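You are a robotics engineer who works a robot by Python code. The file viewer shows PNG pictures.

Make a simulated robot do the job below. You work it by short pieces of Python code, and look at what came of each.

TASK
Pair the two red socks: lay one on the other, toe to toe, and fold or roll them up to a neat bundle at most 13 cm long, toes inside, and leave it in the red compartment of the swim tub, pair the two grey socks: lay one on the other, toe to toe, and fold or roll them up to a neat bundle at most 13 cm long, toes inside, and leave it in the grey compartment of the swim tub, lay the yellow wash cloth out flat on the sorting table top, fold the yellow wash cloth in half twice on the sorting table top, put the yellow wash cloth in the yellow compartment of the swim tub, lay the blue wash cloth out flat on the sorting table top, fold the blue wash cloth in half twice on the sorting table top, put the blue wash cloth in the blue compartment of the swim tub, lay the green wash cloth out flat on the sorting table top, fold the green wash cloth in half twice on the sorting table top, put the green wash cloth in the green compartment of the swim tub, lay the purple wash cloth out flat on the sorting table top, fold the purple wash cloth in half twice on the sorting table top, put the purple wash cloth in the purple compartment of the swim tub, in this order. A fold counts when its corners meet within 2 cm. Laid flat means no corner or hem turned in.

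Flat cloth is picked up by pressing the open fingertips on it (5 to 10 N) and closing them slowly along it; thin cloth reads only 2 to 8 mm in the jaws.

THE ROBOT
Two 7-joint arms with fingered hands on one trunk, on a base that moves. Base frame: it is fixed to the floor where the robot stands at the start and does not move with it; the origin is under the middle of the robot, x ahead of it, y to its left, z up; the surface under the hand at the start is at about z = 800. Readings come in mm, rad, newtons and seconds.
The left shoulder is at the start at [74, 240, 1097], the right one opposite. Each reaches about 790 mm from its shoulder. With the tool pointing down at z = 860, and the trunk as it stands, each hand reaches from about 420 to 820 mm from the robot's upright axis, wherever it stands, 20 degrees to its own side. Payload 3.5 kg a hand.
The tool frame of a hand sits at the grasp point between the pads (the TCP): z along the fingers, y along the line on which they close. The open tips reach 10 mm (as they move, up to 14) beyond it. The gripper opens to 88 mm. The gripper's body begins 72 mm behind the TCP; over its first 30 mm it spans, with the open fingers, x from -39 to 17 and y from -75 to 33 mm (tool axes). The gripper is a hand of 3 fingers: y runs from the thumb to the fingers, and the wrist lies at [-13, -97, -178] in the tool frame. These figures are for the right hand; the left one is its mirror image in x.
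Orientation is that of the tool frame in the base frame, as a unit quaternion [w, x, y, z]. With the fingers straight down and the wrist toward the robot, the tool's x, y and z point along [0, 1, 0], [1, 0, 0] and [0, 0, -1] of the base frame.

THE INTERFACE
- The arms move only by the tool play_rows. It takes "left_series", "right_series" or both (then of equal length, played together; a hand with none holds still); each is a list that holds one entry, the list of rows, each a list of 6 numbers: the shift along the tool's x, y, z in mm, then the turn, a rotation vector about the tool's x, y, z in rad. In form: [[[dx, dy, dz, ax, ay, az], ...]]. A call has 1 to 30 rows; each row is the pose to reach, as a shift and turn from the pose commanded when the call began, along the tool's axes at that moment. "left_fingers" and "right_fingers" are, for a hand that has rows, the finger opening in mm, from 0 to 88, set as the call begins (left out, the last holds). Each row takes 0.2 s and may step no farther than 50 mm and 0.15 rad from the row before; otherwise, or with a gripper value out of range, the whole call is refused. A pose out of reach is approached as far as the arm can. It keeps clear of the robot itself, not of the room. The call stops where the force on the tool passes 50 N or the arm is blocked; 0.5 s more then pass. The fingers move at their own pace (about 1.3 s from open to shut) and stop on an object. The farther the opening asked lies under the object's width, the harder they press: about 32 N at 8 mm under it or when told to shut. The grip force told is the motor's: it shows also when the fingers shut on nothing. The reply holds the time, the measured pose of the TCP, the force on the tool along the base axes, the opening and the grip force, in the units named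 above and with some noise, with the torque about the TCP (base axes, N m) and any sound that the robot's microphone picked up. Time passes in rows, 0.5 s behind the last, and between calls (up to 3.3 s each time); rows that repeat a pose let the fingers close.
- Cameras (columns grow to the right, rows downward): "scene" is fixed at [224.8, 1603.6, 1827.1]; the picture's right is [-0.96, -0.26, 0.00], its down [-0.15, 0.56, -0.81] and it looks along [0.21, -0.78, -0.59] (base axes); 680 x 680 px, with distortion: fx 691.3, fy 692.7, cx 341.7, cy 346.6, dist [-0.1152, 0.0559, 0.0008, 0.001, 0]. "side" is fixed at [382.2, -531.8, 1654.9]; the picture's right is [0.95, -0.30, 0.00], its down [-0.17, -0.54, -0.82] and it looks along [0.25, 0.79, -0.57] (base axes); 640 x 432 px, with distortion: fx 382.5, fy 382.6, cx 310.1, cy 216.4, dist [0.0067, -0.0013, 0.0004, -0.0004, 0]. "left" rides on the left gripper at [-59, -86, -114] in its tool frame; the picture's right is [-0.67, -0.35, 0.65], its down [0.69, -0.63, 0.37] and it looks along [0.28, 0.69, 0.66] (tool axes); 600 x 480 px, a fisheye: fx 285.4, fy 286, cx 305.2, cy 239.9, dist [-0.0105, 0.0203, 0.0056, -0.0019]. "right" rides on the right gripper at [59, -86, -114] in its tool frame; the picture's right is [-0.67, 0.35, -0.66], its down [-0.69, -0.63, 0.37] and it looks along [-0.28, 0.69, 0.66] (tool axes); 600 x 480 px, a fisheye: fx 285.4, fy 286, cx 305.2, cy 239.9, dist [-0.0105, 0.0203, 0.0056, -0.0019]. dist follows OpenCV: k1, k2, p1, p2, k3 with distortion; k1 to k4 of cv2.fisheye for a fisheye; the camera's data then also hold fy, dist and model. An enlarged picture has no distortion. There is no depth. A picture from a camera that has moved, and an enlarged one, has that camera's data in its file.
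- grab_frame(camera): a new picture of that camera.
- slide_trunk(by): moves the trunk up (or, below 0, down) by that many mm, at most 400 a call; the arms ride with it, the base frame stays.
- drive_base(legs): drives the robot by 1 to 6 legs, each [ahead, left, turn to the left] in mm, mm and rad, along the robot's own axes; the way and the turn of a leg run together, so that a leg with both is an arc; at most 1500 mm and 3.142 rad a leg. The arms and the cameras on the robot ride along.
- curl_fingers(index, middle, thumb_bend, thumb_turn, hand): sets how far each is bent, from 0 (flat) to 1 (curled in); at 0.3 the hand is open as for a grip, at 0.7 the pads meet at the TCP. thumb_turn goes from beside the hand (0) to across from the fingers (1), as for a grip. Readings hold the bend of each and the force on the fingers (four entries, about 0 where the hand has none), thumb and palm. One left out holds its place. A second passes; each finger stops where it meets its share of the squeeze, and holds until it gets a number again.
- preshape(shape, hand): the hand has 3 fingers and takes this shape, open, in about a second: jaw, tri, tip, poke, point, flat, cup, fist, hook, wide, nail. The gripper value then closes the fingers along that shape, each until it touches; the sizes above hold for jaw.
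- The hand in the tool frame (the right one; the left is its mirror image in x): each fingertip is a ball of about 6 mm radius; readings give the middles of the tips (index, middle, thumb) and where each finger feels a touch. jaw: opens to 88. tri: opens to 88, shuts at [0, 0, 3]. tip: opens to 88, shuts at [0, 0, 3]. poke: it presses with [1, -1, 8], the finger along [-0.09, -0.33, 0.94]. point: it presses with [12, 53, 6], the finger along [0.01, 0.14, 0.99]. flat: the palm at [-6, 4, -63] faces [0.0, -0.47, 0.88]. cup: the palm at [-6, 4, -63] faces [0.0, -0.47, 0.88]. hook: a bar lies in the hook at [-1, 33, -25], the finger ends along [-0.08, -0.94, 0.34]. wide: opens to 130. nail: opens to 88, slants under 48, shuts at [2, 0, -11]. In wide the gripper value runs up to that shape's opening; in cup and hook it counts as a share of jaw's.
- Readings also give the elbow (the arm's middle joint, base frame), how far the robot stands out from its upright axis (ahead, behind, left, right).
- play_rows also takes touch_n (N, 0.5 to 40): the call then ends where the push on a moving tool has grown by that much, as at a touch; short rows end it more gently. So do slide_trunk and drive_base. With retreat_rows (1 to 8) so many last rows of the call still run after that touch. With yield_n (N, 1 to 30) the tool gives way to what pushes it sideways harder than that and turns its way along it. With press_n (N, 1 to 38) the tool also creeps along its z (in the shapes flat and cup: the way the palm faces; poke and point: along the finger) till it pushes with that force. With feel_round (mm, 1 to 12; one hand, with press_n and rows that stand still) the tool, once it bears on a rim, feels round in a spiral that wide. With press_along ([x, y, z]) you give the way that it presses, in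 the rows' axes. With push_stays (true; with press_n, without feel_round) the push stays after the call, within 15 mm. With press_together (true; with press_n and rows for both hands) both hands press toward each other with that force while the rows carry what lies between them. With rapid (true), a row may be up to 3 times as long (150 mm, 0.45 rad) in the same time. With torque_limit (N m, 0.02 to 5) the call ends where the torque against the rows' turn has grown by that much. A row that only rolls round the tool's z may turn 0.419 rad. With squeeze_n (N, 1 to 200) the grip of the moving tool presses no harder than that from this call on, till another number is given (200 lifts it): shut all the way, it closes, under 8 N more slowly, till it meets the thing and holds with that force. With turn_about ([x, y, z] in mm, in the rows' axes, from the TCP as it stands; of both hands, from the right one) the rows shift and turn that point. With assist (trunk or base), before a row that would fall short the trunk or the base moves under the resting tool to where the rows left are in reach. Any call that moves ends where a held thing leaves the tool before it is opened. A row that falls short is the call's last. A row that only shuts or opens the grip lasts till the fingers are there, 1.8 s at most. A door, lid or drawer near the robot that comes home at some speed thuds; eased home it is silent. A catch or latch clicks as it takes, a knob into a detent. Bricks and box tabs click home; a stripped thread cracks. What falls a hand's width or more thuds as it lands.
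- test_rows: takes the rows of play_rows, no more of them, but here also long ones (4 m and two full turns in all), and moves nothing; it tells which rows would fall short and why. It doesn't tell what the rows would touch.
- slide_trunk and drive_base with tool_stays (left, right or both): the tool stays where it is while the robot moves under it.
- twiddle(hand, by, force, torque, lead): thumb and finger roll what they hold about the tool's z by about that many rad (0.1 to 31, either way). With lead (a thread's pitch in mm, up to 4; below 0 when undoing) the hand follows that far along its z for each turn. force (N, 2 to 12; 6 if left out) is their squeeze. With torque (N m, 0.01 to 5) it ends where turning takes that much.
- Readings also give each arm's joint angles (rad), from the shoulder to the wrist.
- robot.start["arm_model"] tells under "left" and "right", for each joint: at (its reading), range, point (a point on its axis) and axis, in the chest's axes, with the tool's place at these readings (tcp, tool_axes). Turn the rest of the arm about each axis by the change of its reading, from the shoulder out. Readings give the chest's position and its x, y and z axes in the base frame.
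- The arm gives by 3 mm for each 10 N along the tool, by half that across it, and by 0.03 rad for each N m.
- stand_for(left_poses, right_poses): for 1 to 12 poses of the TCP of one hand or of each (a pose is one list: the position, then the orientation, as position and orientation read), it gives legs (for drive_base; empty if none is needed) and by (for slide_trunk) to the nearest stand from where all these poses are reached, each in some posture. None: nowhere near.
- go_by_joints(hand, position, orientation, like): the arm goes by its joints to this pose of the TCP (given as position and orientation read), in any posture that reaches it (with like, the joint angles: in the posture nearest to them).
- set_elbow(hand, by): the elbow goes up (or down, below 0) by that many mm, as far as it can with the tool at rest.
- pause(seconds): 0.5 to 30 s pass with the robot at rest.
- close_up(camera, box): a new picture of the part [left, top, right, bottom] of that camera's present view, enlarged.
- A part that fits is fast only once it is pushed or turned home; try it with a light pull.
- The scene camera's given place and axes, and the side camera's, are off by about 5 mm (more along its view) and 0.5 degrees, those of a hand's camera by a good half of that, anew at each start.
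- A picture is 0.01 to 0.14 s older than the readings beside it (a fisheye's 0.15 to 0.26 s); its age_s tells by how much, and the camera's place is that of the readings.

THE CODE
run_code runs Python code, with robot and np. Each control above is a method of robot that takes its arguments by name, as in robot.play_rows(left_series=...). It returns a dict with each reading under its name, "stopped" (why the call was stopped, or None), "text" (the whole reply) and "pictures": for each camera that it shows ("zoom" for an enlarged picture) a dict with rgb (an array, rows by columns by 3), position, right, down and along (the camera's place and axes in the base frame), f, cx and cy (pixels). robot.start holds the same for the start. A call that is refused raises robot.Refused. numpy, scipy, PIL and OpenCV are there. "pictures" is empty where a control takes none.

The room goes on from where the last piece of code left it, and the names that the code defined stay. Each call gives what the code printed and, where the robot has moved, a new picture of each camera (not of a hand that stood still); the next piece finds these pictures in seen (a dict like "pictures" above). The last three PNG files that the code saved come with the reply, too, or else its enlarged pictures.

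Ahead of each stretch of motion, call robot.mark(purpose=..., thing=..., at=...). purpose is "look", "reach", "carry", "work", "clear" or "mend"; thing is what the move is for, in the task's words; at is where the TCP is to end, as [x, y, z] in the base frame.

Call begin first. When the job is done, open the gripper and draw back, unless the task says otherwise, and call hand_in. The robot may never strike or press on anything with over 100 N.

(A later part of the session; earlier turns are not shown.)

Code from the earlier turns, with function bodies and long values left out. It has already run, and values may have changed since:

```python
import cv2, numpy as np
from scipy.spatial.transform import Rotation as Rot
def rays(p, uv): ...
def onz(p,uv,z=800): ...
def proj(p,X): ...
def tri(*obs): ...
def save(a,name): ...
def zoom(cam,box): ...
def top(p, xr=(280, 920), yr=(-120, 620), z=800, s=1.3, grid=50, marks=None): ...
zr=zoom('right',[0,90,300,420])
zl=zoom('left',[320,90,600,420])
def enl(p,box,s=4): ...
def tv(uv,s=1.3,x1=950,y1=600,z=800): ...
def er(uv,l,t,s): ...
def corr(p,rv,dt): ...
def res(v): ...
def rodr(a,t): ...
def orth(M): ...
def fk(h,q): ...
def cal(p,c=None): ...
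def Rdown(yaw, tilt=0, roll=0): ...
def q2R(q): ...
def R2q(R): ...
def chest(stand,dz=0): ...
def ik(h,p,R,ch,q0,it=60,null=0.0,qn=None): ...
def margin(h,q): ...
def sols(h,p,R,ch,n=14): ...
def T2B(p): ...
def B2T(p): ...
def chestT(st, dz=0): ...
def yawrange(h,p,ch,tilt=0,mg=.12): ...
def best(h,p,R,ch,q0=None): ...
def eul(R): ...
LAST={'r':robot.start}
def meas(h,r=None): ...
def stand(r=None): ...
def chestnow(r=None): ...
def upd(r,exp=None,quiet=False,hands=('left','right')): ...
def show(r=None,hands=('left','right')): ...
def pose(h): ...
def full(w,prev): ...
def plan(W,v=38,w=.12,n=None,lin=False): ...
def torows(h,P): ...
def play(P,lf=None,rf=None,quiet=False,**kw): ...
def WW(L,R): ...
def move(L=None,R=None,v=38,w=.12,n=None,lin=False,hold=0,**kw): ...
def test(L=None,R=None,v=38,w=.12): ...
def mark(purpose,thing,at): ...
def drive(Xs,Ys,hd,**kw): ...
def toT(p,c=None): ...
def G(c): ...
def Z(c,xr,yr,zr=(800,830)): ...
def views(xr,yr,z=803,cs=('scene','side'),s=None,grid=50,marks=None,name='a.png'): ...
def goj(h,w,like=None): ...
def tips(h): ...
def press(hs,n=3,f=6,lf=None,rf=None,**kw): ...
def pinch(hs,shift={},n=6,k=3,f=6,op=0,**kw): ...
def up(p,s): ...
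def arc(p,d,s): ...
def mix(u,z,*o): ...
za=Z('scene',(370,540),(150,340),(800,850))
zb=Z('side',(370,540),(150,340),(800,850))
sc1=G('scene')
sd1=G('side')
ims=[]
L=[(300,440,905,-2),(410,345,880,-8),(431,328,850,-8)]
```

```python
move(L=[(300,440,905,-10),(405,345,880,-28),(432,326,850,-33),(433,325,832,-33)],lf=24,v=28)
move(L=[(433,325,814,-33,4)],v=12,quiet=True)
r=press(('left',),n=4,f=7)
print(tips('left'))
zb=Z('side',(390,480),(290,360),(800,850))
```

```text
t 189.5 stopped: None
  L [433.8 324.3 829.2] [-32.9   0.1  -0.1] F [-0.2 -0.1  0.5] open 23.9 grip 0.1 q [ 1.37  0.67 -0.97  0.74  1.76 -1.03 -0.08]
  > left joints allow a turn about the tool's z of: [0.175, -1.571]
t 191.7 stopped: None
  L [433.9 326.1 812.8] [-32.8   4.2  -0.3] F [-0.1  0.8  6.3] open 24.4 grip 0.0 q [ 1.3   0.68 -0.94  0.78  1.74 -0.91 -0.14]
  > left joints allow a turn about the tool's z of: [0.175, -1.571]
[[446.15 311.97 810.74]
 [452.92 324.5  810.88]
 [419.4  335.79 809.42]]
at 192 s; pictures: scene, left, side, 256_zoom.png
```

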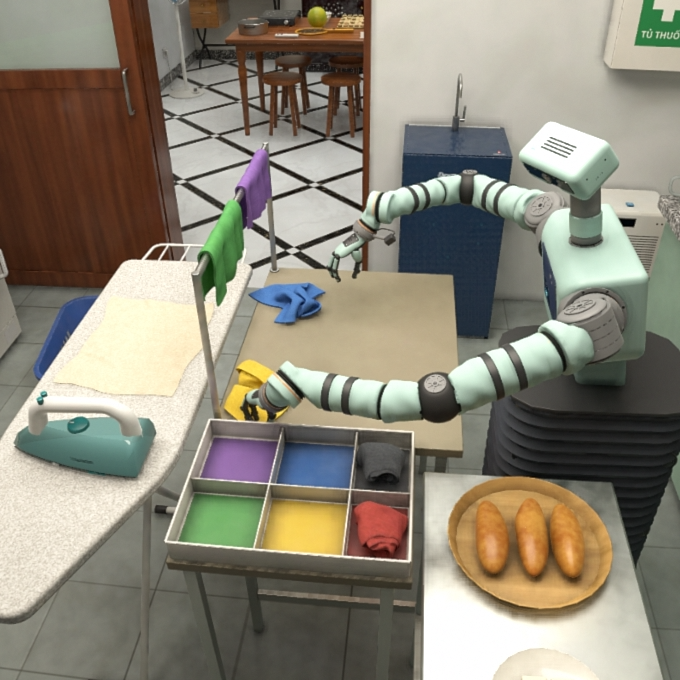

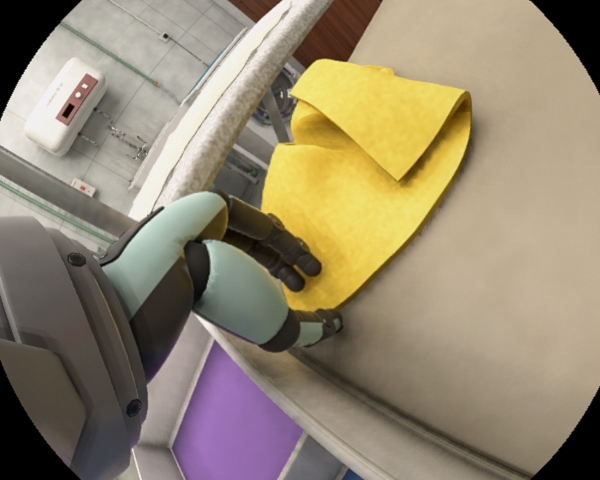

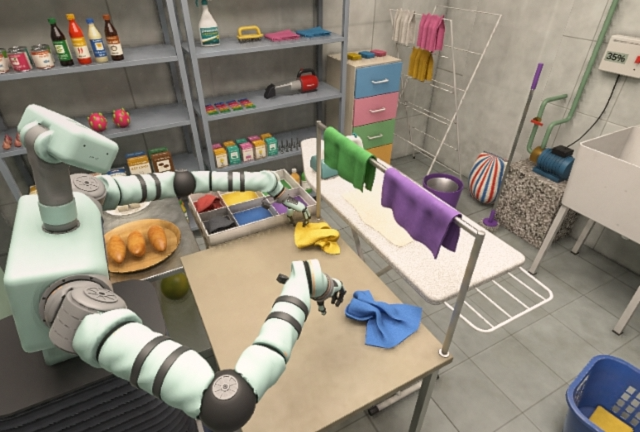

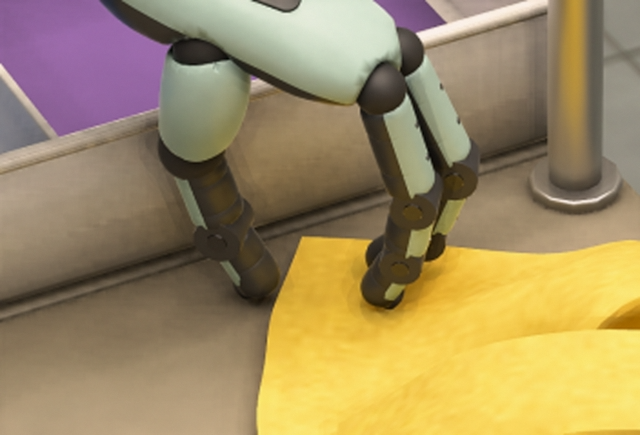

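```python
p=pose('left');p[4]=9.5
r=play({'left':np.repeat(p[None],3,0)},press_n=7);print(tips('left'))
r=pinch(('left',),n=6,f=7);print(tips('left'),r['left_fingertips'])
zb=Z('side',(390,480),(290,360),(800,850))
```

```text
t 192.8 stopped: None
  L [433.1 327.4 812.3] [-32.9   9.   -0.5] F [-0.7  0.8  8.3] open 25.0 grip 0.0 q [ 1.24  0.72 -0.91  0.88  1.71 -0.81 -0.16]
  > left joints allow a turn about the tool's z of: [0.349, -0.175]
[[445.43 313.14 811.78]
 [453.08 325.94 811.88]
 [418.89 336.86 807.46]]
t 194.5 stopped: None
  L [432.3 326.4 812.6] [-32.8   9.3  -0.3] F [-0.7  0.   4.3] open 0.1 grip 27.8 q [ 1.24  0.73 -0.91  0.88  1.71 -0.81 -0.16]
  > left joints allow a turn about the tool's z of: [0.349, -0.175]
[[430.51 322.27 809.91]
 [441.15 330.51 809.85]
 [426.19 330.3  809.19]] [[-4.4, 0.3, 2.8], [8.3, 4.7, 3.5], [0.0, -7.7, 2.2]]
at 195 s; pictures: scene, left, side, 260_zoom.png
```

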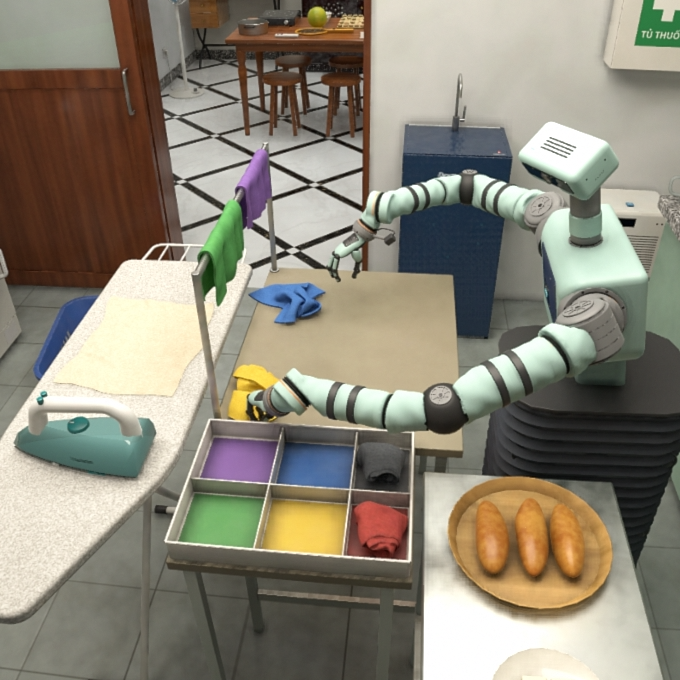

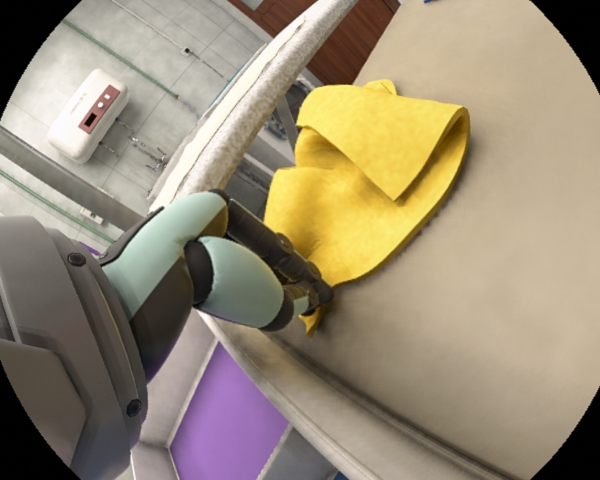

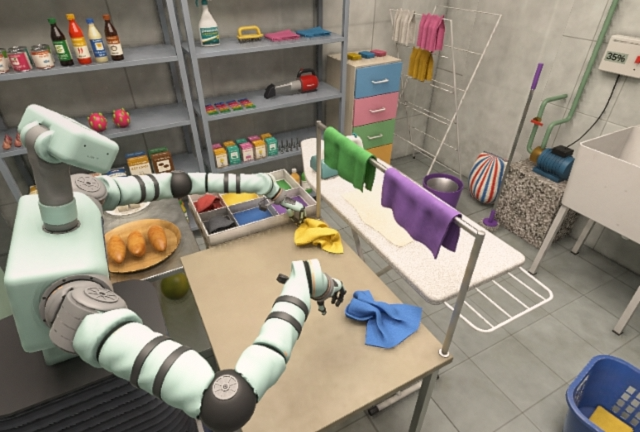

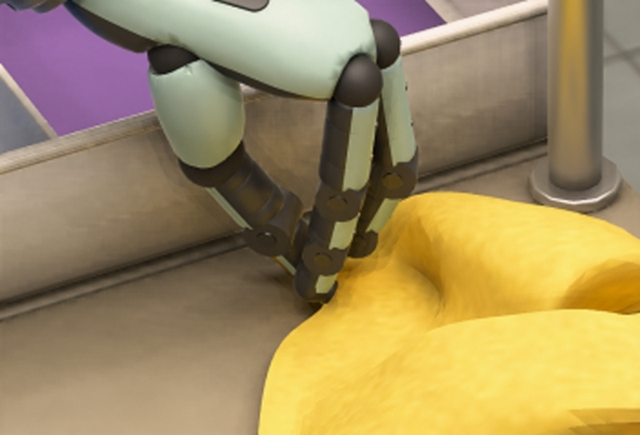

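```python
save(enl(G('left'),(240,220,400,380),5),'a.png')
mark('work','yellow wash cloth, lift by a corner',(250,200,1100))
move(L=[(430,323,830,-33,8),(420,312,860,-33,5)],v=14)
zb=Z('side',(380,500),(250,360),(800,880));save(zb['rgb'],'b.png')
save(enl(G('left'),(240,220,400,380),5),'c.png')
```

```text
t 196.8 stopped: None
  L [416.4 313.2 859.4] [-32.7   4.8  -0. ] F [-0.3 -0.4  0.7] open 0.1 grip 31.4 q [ 1.32  0.81 -0.96  1.05  1.67 -0.97  0.11]
  > left joints allow a turn about the tool's z of: [0.524, -1.92]
at 197 s; pictures: scene, left, side, a.png, b.png, c.png
```

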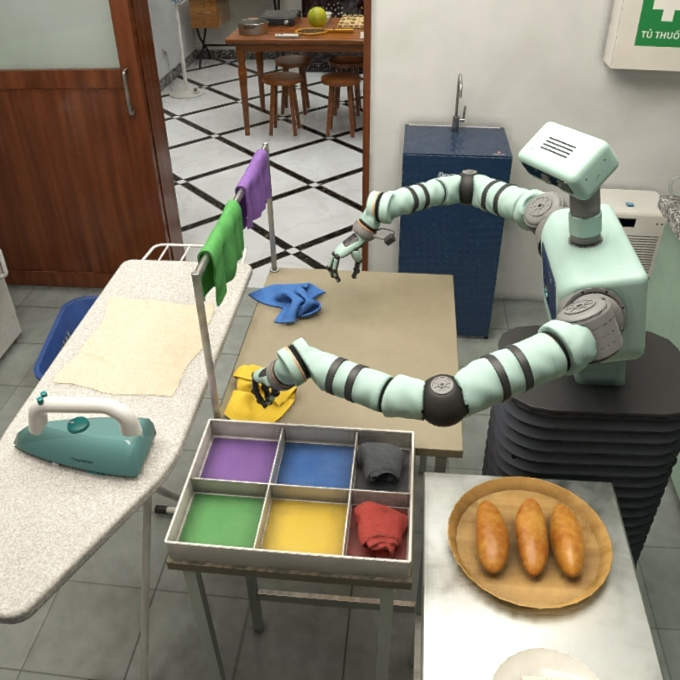

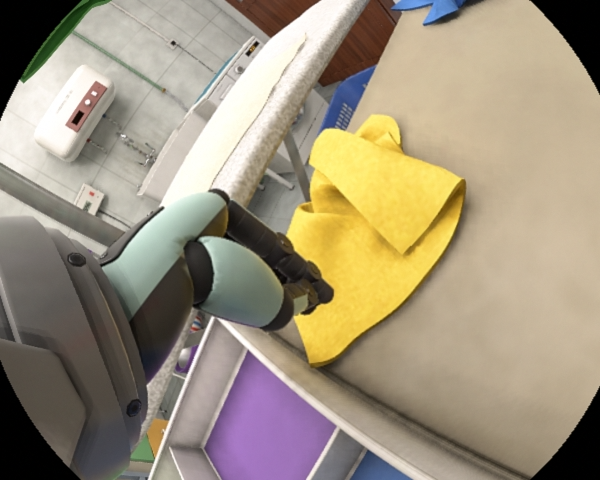

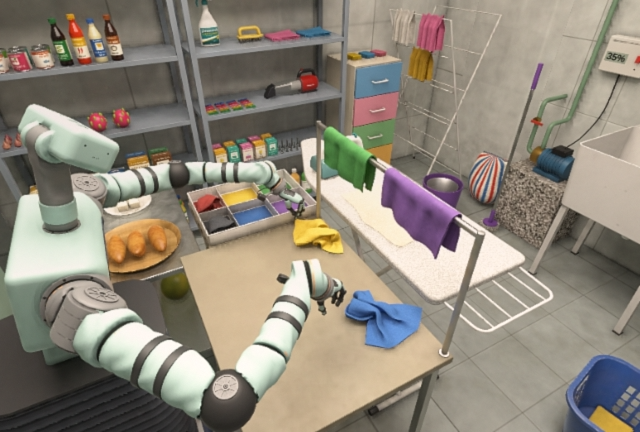

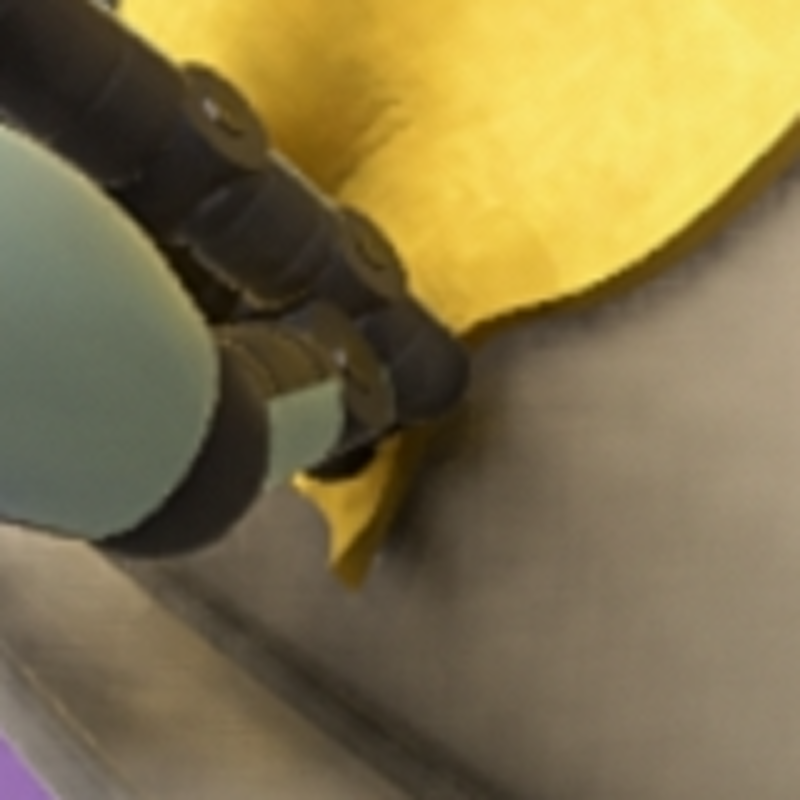

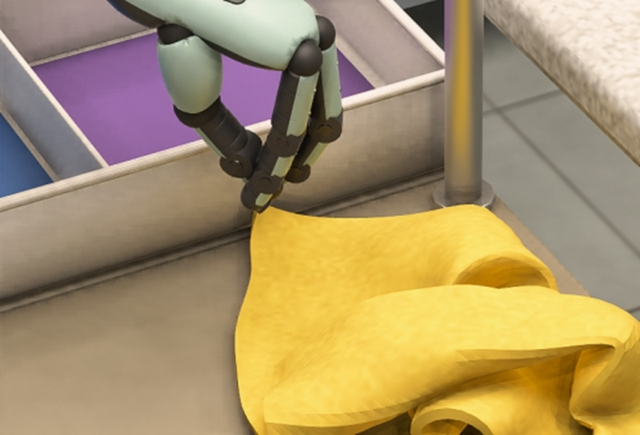

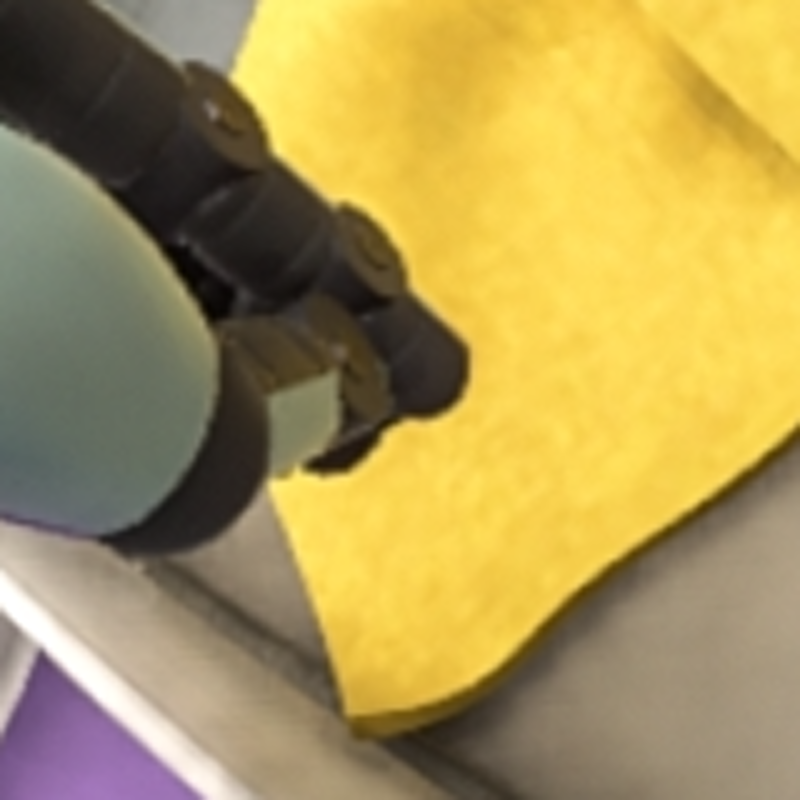

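```python
V=views((330,570),(110,380),cs=('side','left'),s=3,z=804)
```

```text
scale 3
at 197 s; pictures: a.png
```

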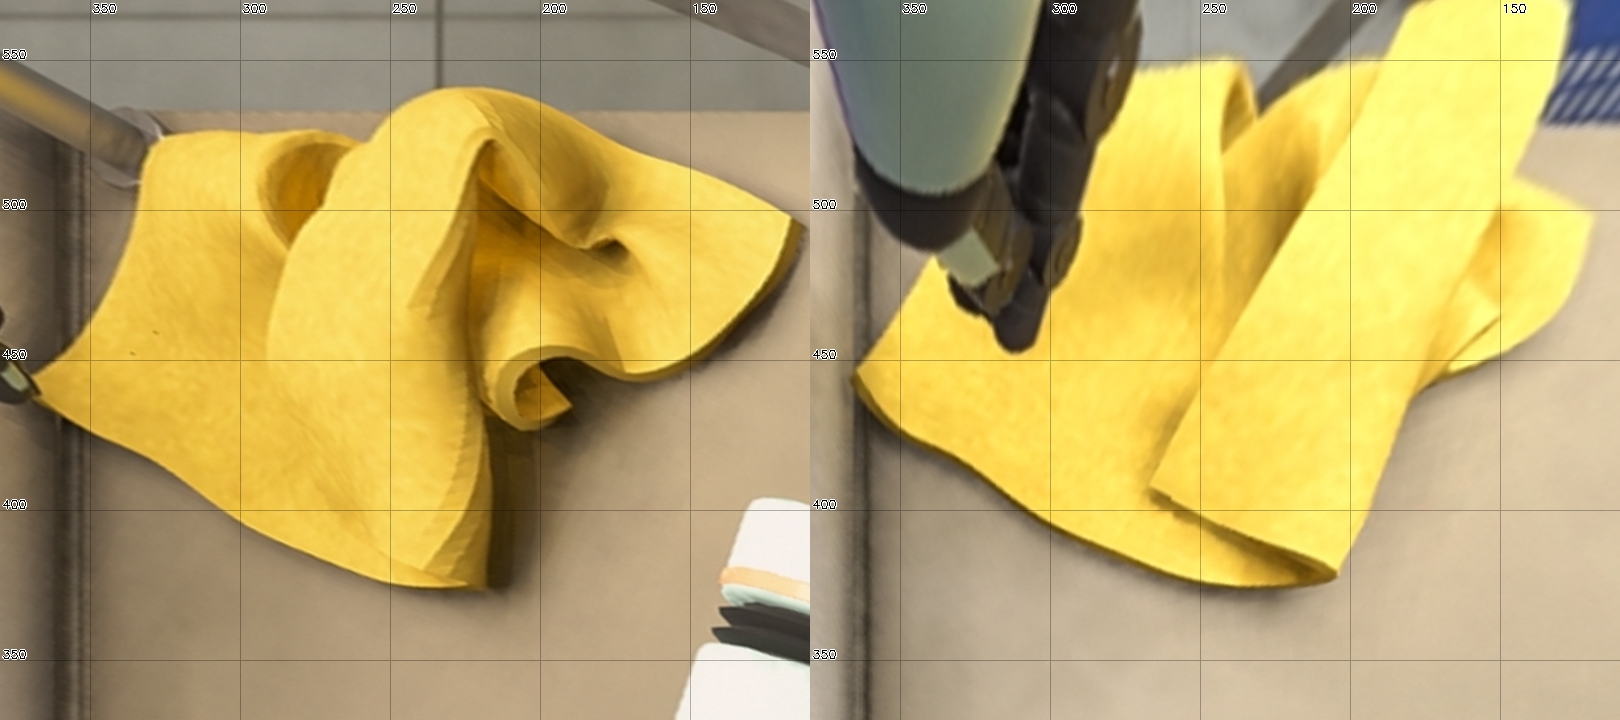

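```python
mark('mend','yellow wash cloth, pinch the corner anew',(452,322,813))
move(L=[(440,319,848,-31,2),(452,322,832,-31,0),(452,322,816,-31,0)],lf=38,v=14)
r=press(('left',),n=4,f=7);print(tips('left'))
r=pinch(('left',),n=7,f=7);print(tips('left'),r['left_fingertips'])
zb=Z('side',(390,500),(270,360),(800,850))
```

```text
t 198.7 stopped: None
  L [454.1 318.8 813.8] [-30.9  -0.3  -0.2] F [ 0.9 -1.5  1.7] open 36.0 grip 0.1 q [ 1.5   0.42 -0.91  0.19  1.87 -1.01 -0.4 ]
  > left joints allow a turn about the tool's z of: [0.0, 0.0]
t 199.7 stopped: None
  L [454.4 321.  812.6] [-31.   -0.2  -0. ] F [ 0.9 -0.3  6.6] open 36.7 grip 0.1 q [ 1.49  0.42 -0.91  0.2   1.86 -1.01 -0.41]
  > left joints allow a turn about the tool's z of: [0.0, 0.0]
[[472.97 304.   809.23]
 [480.25 316.08 809.43]
 [433.14 333.81 809.67]]
t 201.6 stopped: None
  L [454.2 318.8 813.8] [-31.   -0.3   0. ] F [ 0.2 -0.3  8. ] open 0.1 grip 32.4 q [ 1.49  0.42 -0.91  0.2   1.86 -1.01 -0.4 ]
  > left joints allow a turn about the tool's z of: [0.0, 0.0]
[[453.5  313.18 809.59]
 [463.65 324.23 808.98]
 [446.15 324.03 809.94]] [[-5.2, 2.3, 4.2], [9.5, 5.3, 4.8], [0.3, -9.6, 3.9]]
at 202 s; pictures: scene, left, side, 272_zoom.png
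```

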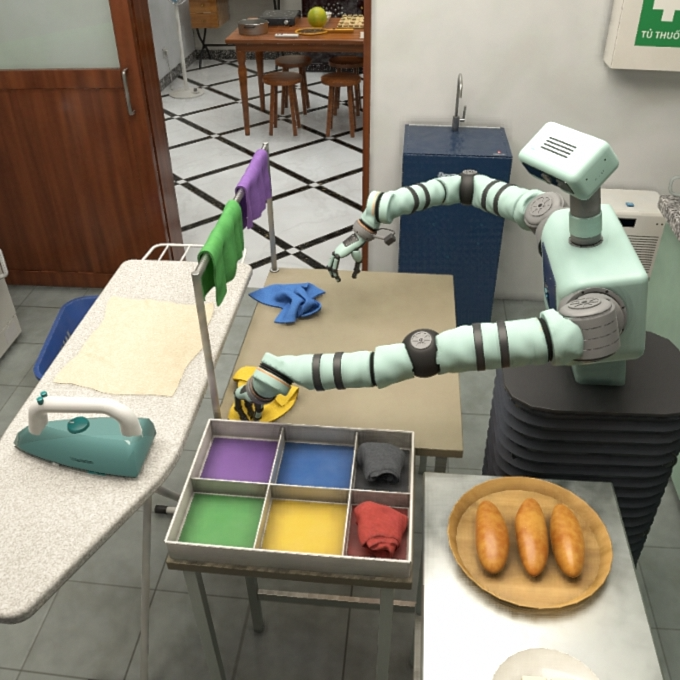

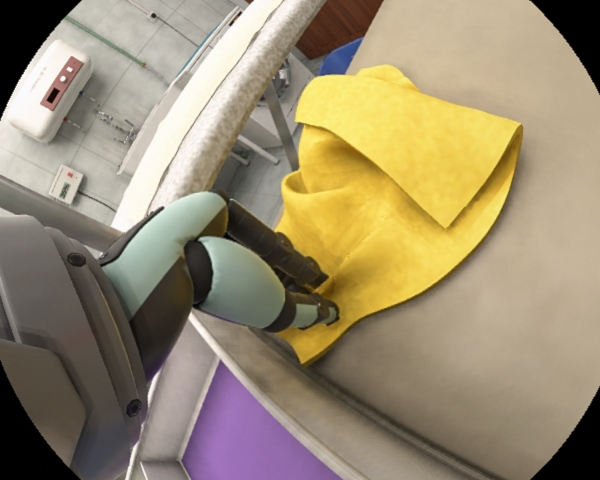

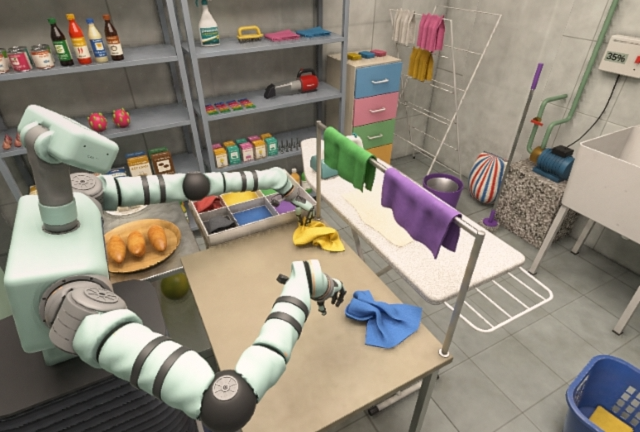

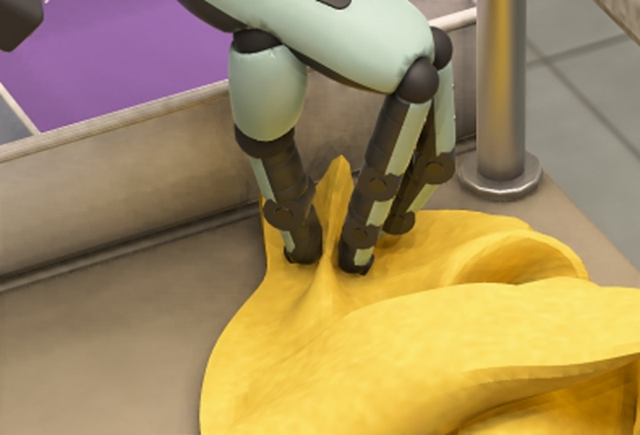

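```python
mark('work','yellow wash cloth, lift by a corner',(215,215,1140))
L=[(448,315,835,-31,2),(415,295,900,-31,6),(320,255,1020,-30,14),(215,215,1140,-30,20)]
R=[(288,-148,906,20),(275,-150,915,24),(235,-140,935,32),(190,-120,960,40,10)]
test(L=L,R=R)
move(L=L,R=R,v=26,rf=50)
za=Z('scene',(100,330),(120,300),(800,1180));zb=Z('side',(100,330),(120,300),(800,1180))
```

```text
13 rows: every row is in reach
left fingertips at the last pose, as now bent (base frame): [[490.0, 434.0, 1136.0], [496.0, 447.0, 1136.0], [480.0, 443.0, 1131.0]]
right fingertips at the last pose, as now bent (base frame): [[531.0, 125.0, 960.0], [542.0, 116.0, 961.0], [507.0, 90.0, 954.0]]
t 206.2 stopped: None
  L [ 213.7  212.  1138.6] [-30.3  19.5  -0.2] F [ 0.3 -0.1  0.1] open 0.1 grip 31.9 q [ 1.72  1.27 -0.9   2.14  1.66 -1.35  1.27]
  R [ 188.4 -118.1  959.9] [39.9  9.7 -0.1] F [-0.2 -0.2 -0.6] open 48.8 grip 0.1 q [ 0.87  1.58 -0.6   2.2   1.69 -0.88  0.48]
  > left joints allow a turn about the tool's z of: [1.745, -2.094] | right joints allow a turn about the tool's z of: [1.571, -1.745]
at 207 s; pictures: scene, right, left, side, 276_zoom.png, 277_zoom.png
```

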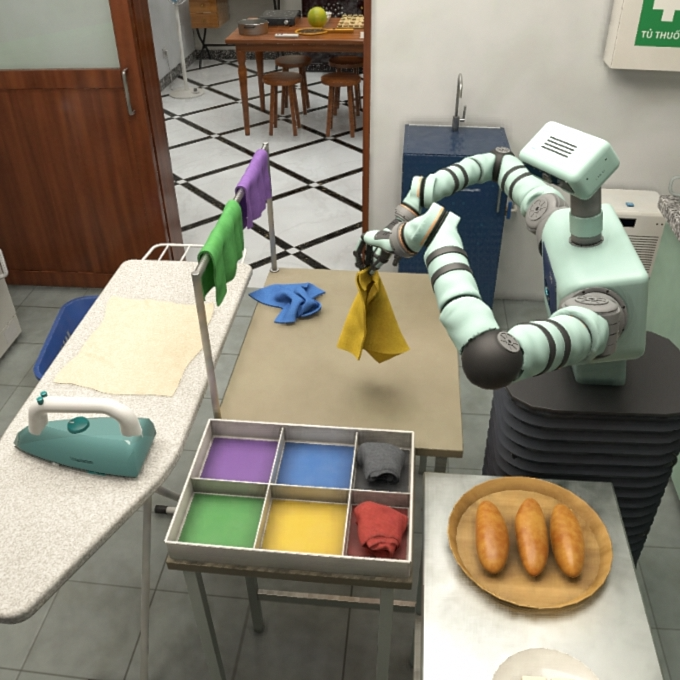

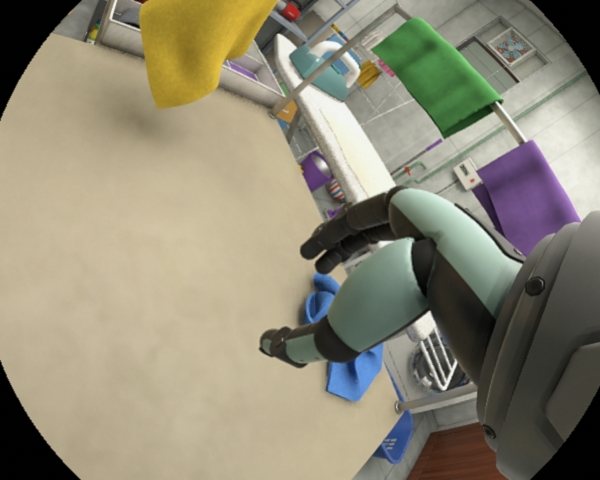

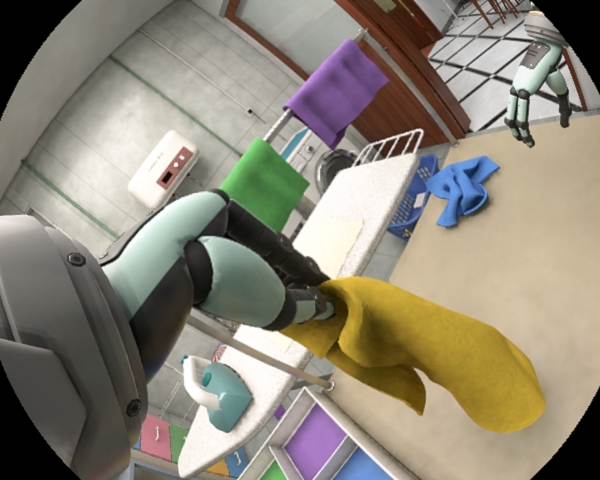

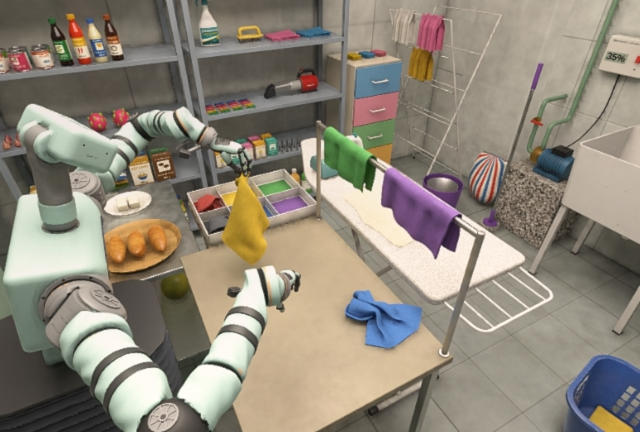

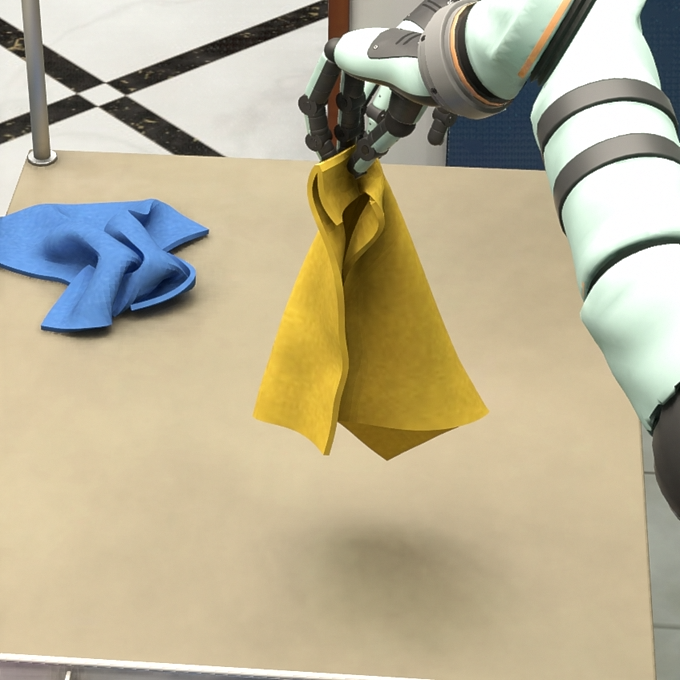

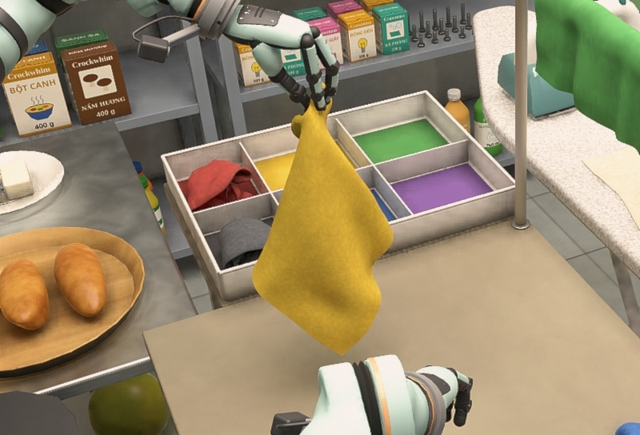

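```python
lc=G('left');rc=G('right')
print('C',tri((za,(388,460)),(zb,(343,353)),(rc,(160,107))))
print('D',tri((za,(328,455)),(lc,(422,414))))
print('near pleat',tri((za,(488,412)),(zb,(254,284))))
print('far pleat',tri((za,(254,415)),(zb,(392,238))))
save(enl(lc,(260,240,580,460),3),'a.png');save(enl(rc,(100,0,320,140),4),'b.png')
```

```text
C (array([188.62, 147.32, 853.94]), [3.3, 1.9, 2.1])
D (array([223.26, 260.73, 943.38]), [2.8, 2.8])
near pleat (array([117.96, 203.07, 940.52]), [1.1, 1.1])
far pleat (array([278.79, 213.82, 937.31]), [5.6, 5.6])
at 211 s; pictures: a.png, b.png
```

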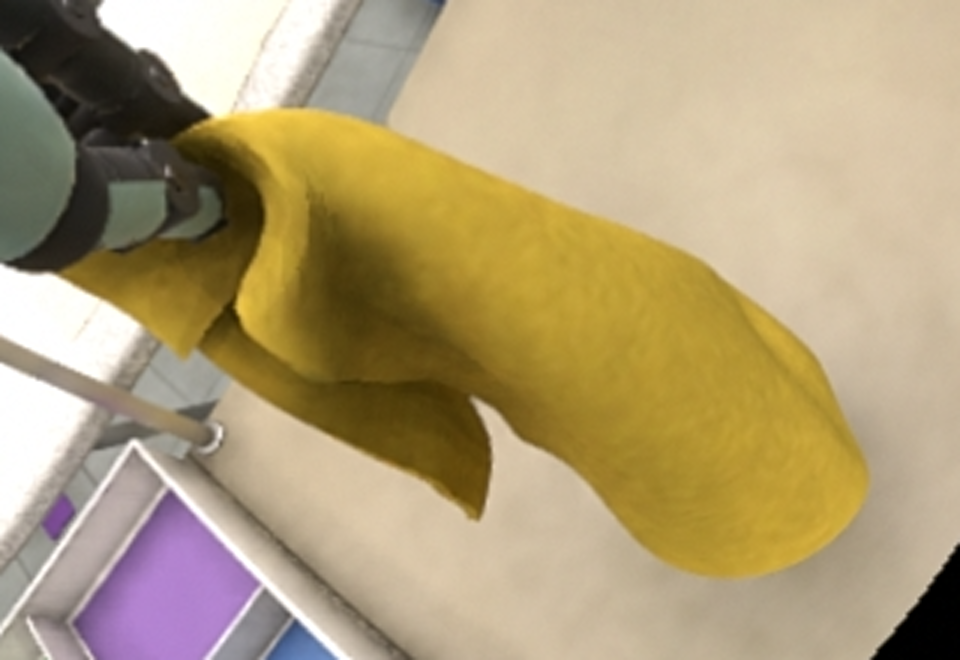

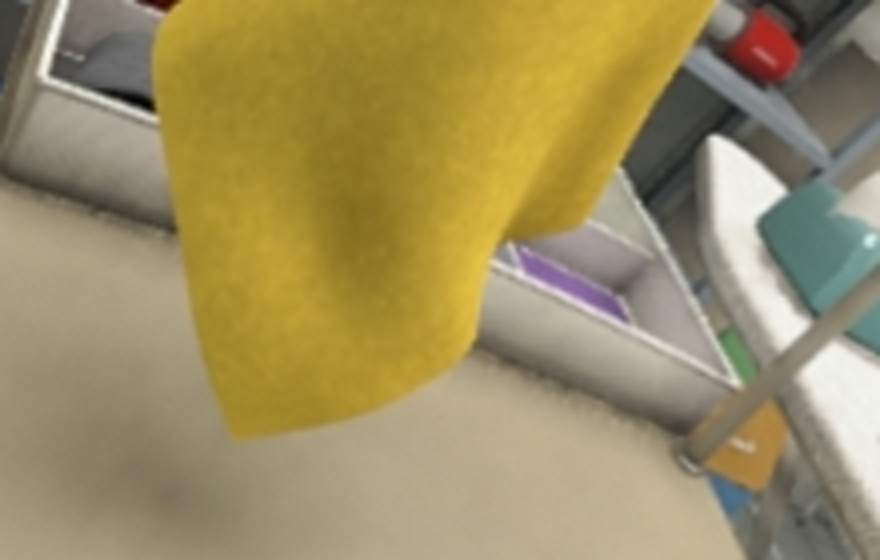

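```python
for yaw,p in((60,(270,240,1150)),(75,(280,240,1150)),(90,(290,260,1150))):
    print(yaw);test(L=[p+(yaw,20)])
test(L=[(240,225,1145,15,20),(275,240,1150,65,20)],R=[(185,0,975,10,5,20),(160,150,990,-30,0,55)])
```

```text
60
15 rows: every row is in reach
left fingertips at the last pose, as now bent (base frame): [[545.0, 481.0, 1147.0], [532.0, 487.0, 1148.0], [536.0, 471.0, 1143.0]]
75
17 rows: every row is in reach
left fingertips at the last pose, as now bent (base frame): [[554.0, 484.0, 1147.0], [540.0, 487.0, 1148.0], [548.0, 472.0, 1143.0]]
90
19 rows: left hand would fall short: row 18, 19 (row 18: joint 5, 7 at its end (1 is at the shoulder); short by 2.0 mm and 0.052 rad; the last pose is in reach with the trunk moved by 100.0 mm; with assist the robot looks for a place from which the rows are in reach)
left fingertips at the last pose, as now bent (base frame): [[559.0, 506.0, 1147.0], [545.0, 506.0, 1148.0], [556.0, 494.0, 1143.0]]
16 rows: every row is in reach
left fingertips at the last pose, as now bent (base frame): [[550.0, 482.0, 1147.0], [537.0, 487.0, 1148.0], [541.0, 471.0, 1143.0]]
right fingertips at the last pose, as now bent (base frame): [[480.0, 360.0, 992.0], [477.0, 352.0, 981.0], [419.0, 378.0, 989.0]]
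at 211 s; pictures: scene, side
```

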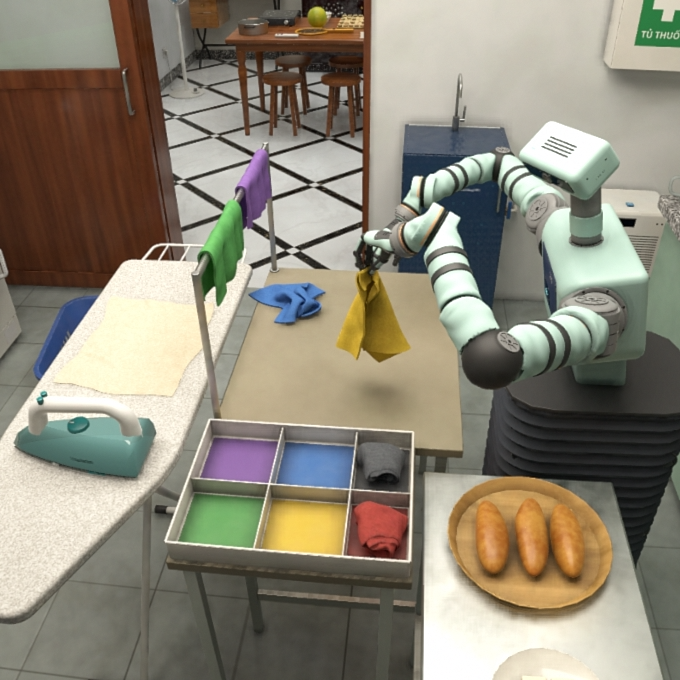

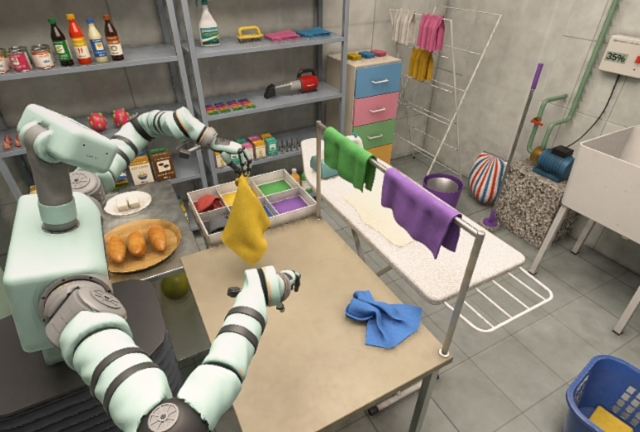

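```python
mark('reach','yellow wash cloth, second corner',(232,250,960))
move(L=[(245,226,1145,25,20),(280,240,1150,70,20)],R=[(175,-10,975,8,5,22),(160,135,995,-28,0,55)],rf=34,w=.11,hold=3)
za=Z('scene',(150,400),(130,320),(830,1180));zb=Z('side',(150,400),(130,320),(830,1180))
```

```text
t 215.3 stopped: None
  L [ 280.5  243.3 1149.8] [69.9 19.9 -0. ] F [-0.1  0.2 -1.3] open 0.1 grip 31.7 q [ 2.57  0.5  -2.15  1.27  2.59 -2.28  2.89]
  R [161.4 133.5 996.9] [-27.8  -0.1  55.2] F [-0.5 -0.6 -0.1] open 32.5 grip 0.0 q [ 1.09  0.53 -0.84  2.41  0.95 -2.19  3.01]
  > left joints allow a turn about the tool's z of: [3.142, -0.175] | right joints allow a turn about the tool's z of: [0.349, -5.934]
at 216 s; pictures: scene, right, left, side, 287_zoom.png, 288_zoom.png
```

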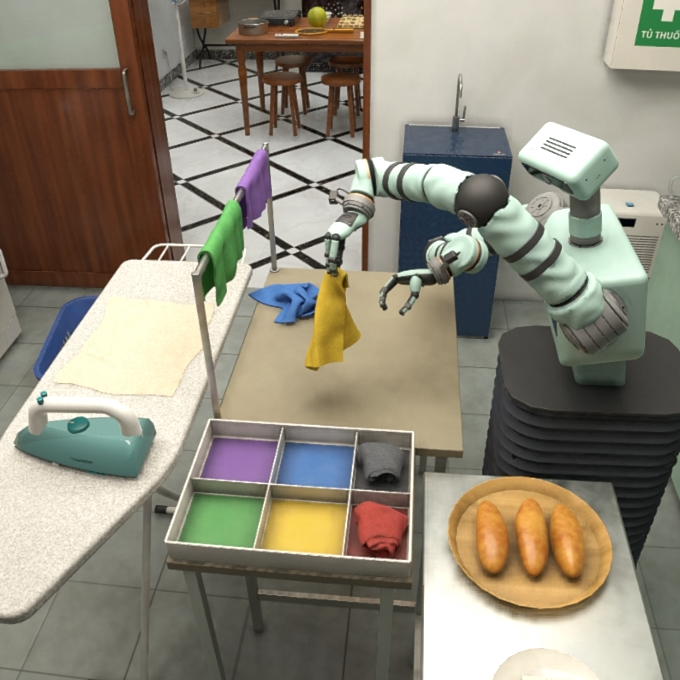

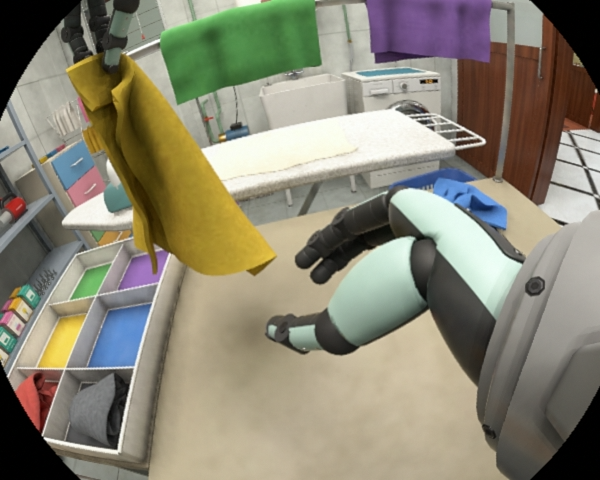

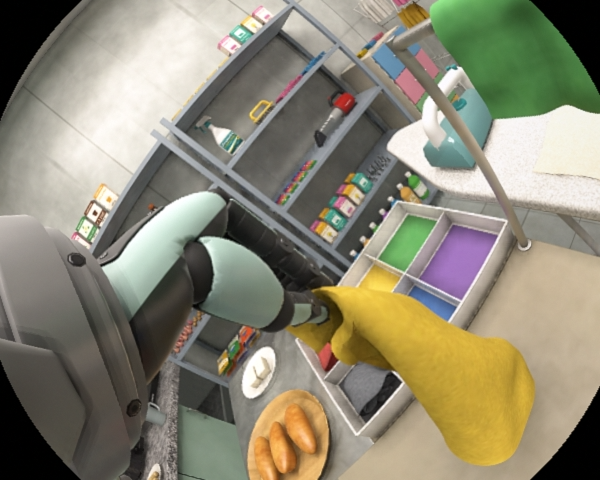

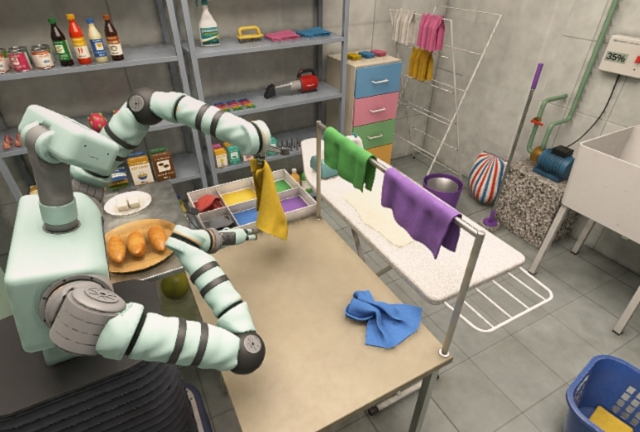

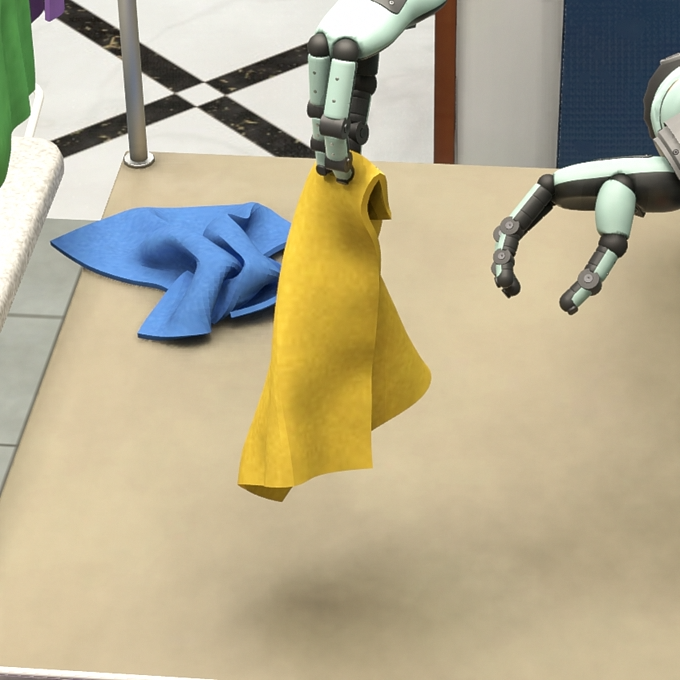

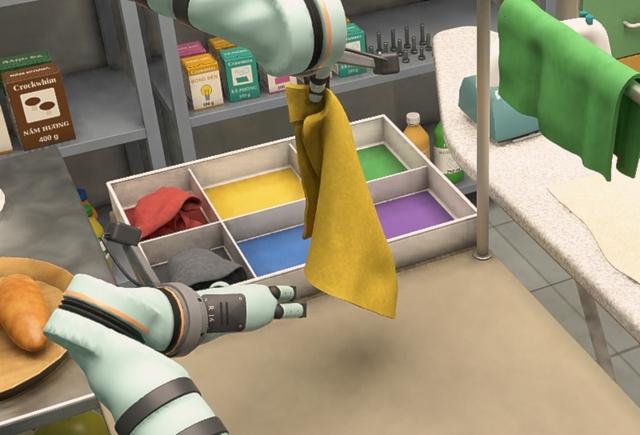

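```python
rc=G('right');lc=G('left')
print('D',tri((za,(371,468)),(zb,(305,240)),(rc,(155,274))))
print('Dtop',tri((za,(378,300)),(rc,(128,195))))
print('C',tri((za,(283,501)),(rc,(276,256))),tri((za,(283,501)),(zb,(394,318))))
print('near pleat',tri((za,(431,380)),(zb,(305,276))))
save(enl(rc,(40,30,330,320),3),'a.png')
za2=Z('scene',(150,400),(130,320),(830,1180));print(np.abs(za2['rgb'].astype(int)-za['rgb']).mean())
save(za2['rgb'],'b.png')
```

```text
D (array([258.62, 276.96, 950.35]), [0.5, 2.4, 2.2])
Dtop (array([ 253.59,  248.94, 1048.63]), [7.7, 7.7])
C (array([338.76, 175.34, 856.06]), [17.1, 17.1]) (array([327.93, 200.49, 860.17]), [2.5, 2.5])
near pleat (array([228.31, 194.38, 960.69]), [0.1, 0.1])
1.2009998558246828
at 217 s; pictures: a.png, b.png
```

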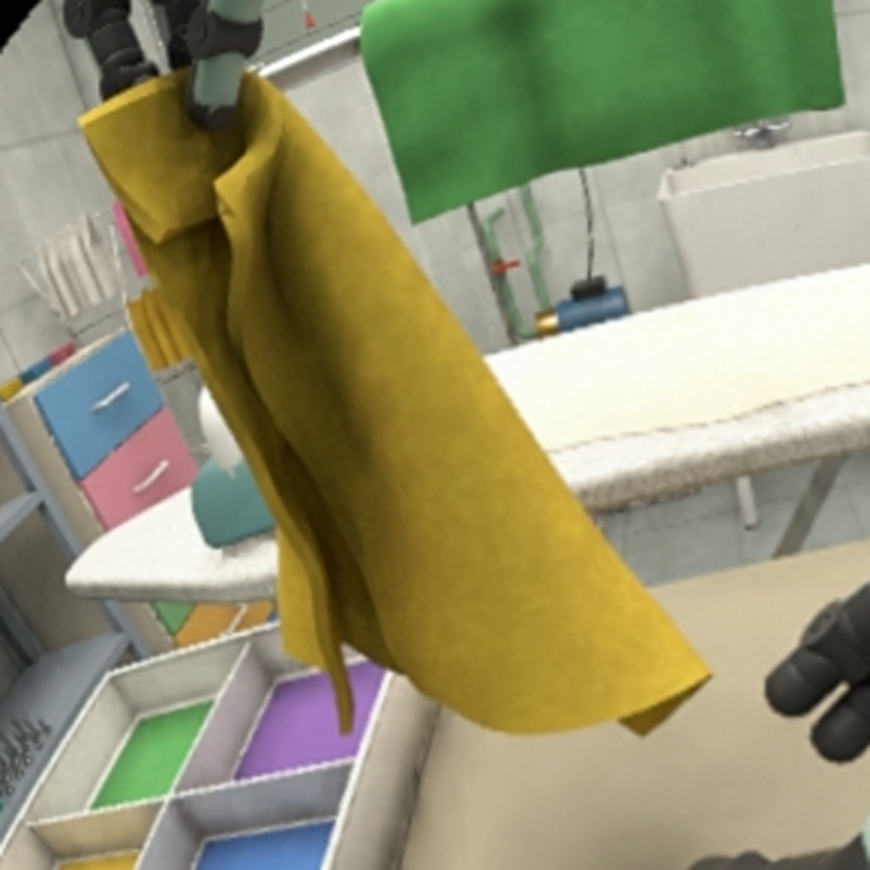

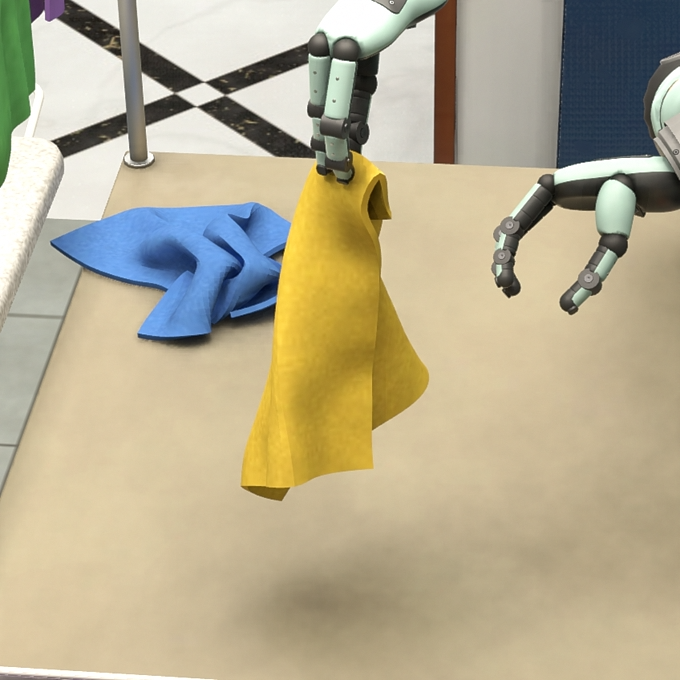

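```python
from scipy.spatial.transform import Slerp
def sl(w0,w1,n=6):
    w0=np.array(w0,float);w1=full(w1,w0);S=Slerp([0,1],Rot.from_matrix([Rdown(*w0[3:]),Rdown(*w1[3:])]));out=[];prev=w0
    for u in np.arange(1,n+1)/n:
        e=eul(S(u).as_matrix());e[0]+=360*np.round((prev[3]-e[0])/360);prev=np.r_[w0[:3]+(w1[:3]-w0[:3])*u,e];out.append(prev)
    return out
D=np.array([258.6,277,950.4]);yw=128
t=np.array([np.cos(np.radians(yw+90)),np.sin(np.radians(yw+90)),0]);nn=-Rdown(yw)[:,1]
g=D-15*t+np.array([0,0,16])-5*nn
Rg=Rdown(yw,0,-55);print(Rg[:,2],g)
pre=g-55*Rg[:,2]
W=sl(pose('right'),np.r_[pre,yw,0,-55],8);print(np.array(W))
test(R=W+[np.r_[g,yw,0,-55]])
```

```text
[ 0.65  0.5  -0.57] [267.34 290.17 966.4 ]
[[170.23 149.66 997.03 -15.39  16.27  49.59]
 [179.03 165.77 997.16   0.48  30.74  39.57]
 [187.83 181.88 997.29  22.16  41.53  23.02]
 [196.64 197.99 997.42  50.    45.72  -0.  ]
 [205.44 214.1  997.55  77.84  41.53 -23.02]
 [214.24 230.22 997.69  99.52  30.74 -39.57]
 [223.04 246.33 997.82 115.39  16.27 -49.59]
 [231.84 262.44 997.95 128.    -0.   -55.  ]]
37 rows: every row is in reach
right fingertips at the last pose, as now bent (base frame): [[513.0, 538.0, 958.0], [519.0, 543.0, 970.0], [548.0, 509.0, 963.0]]
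at 217 s; pictures: scene, side
```

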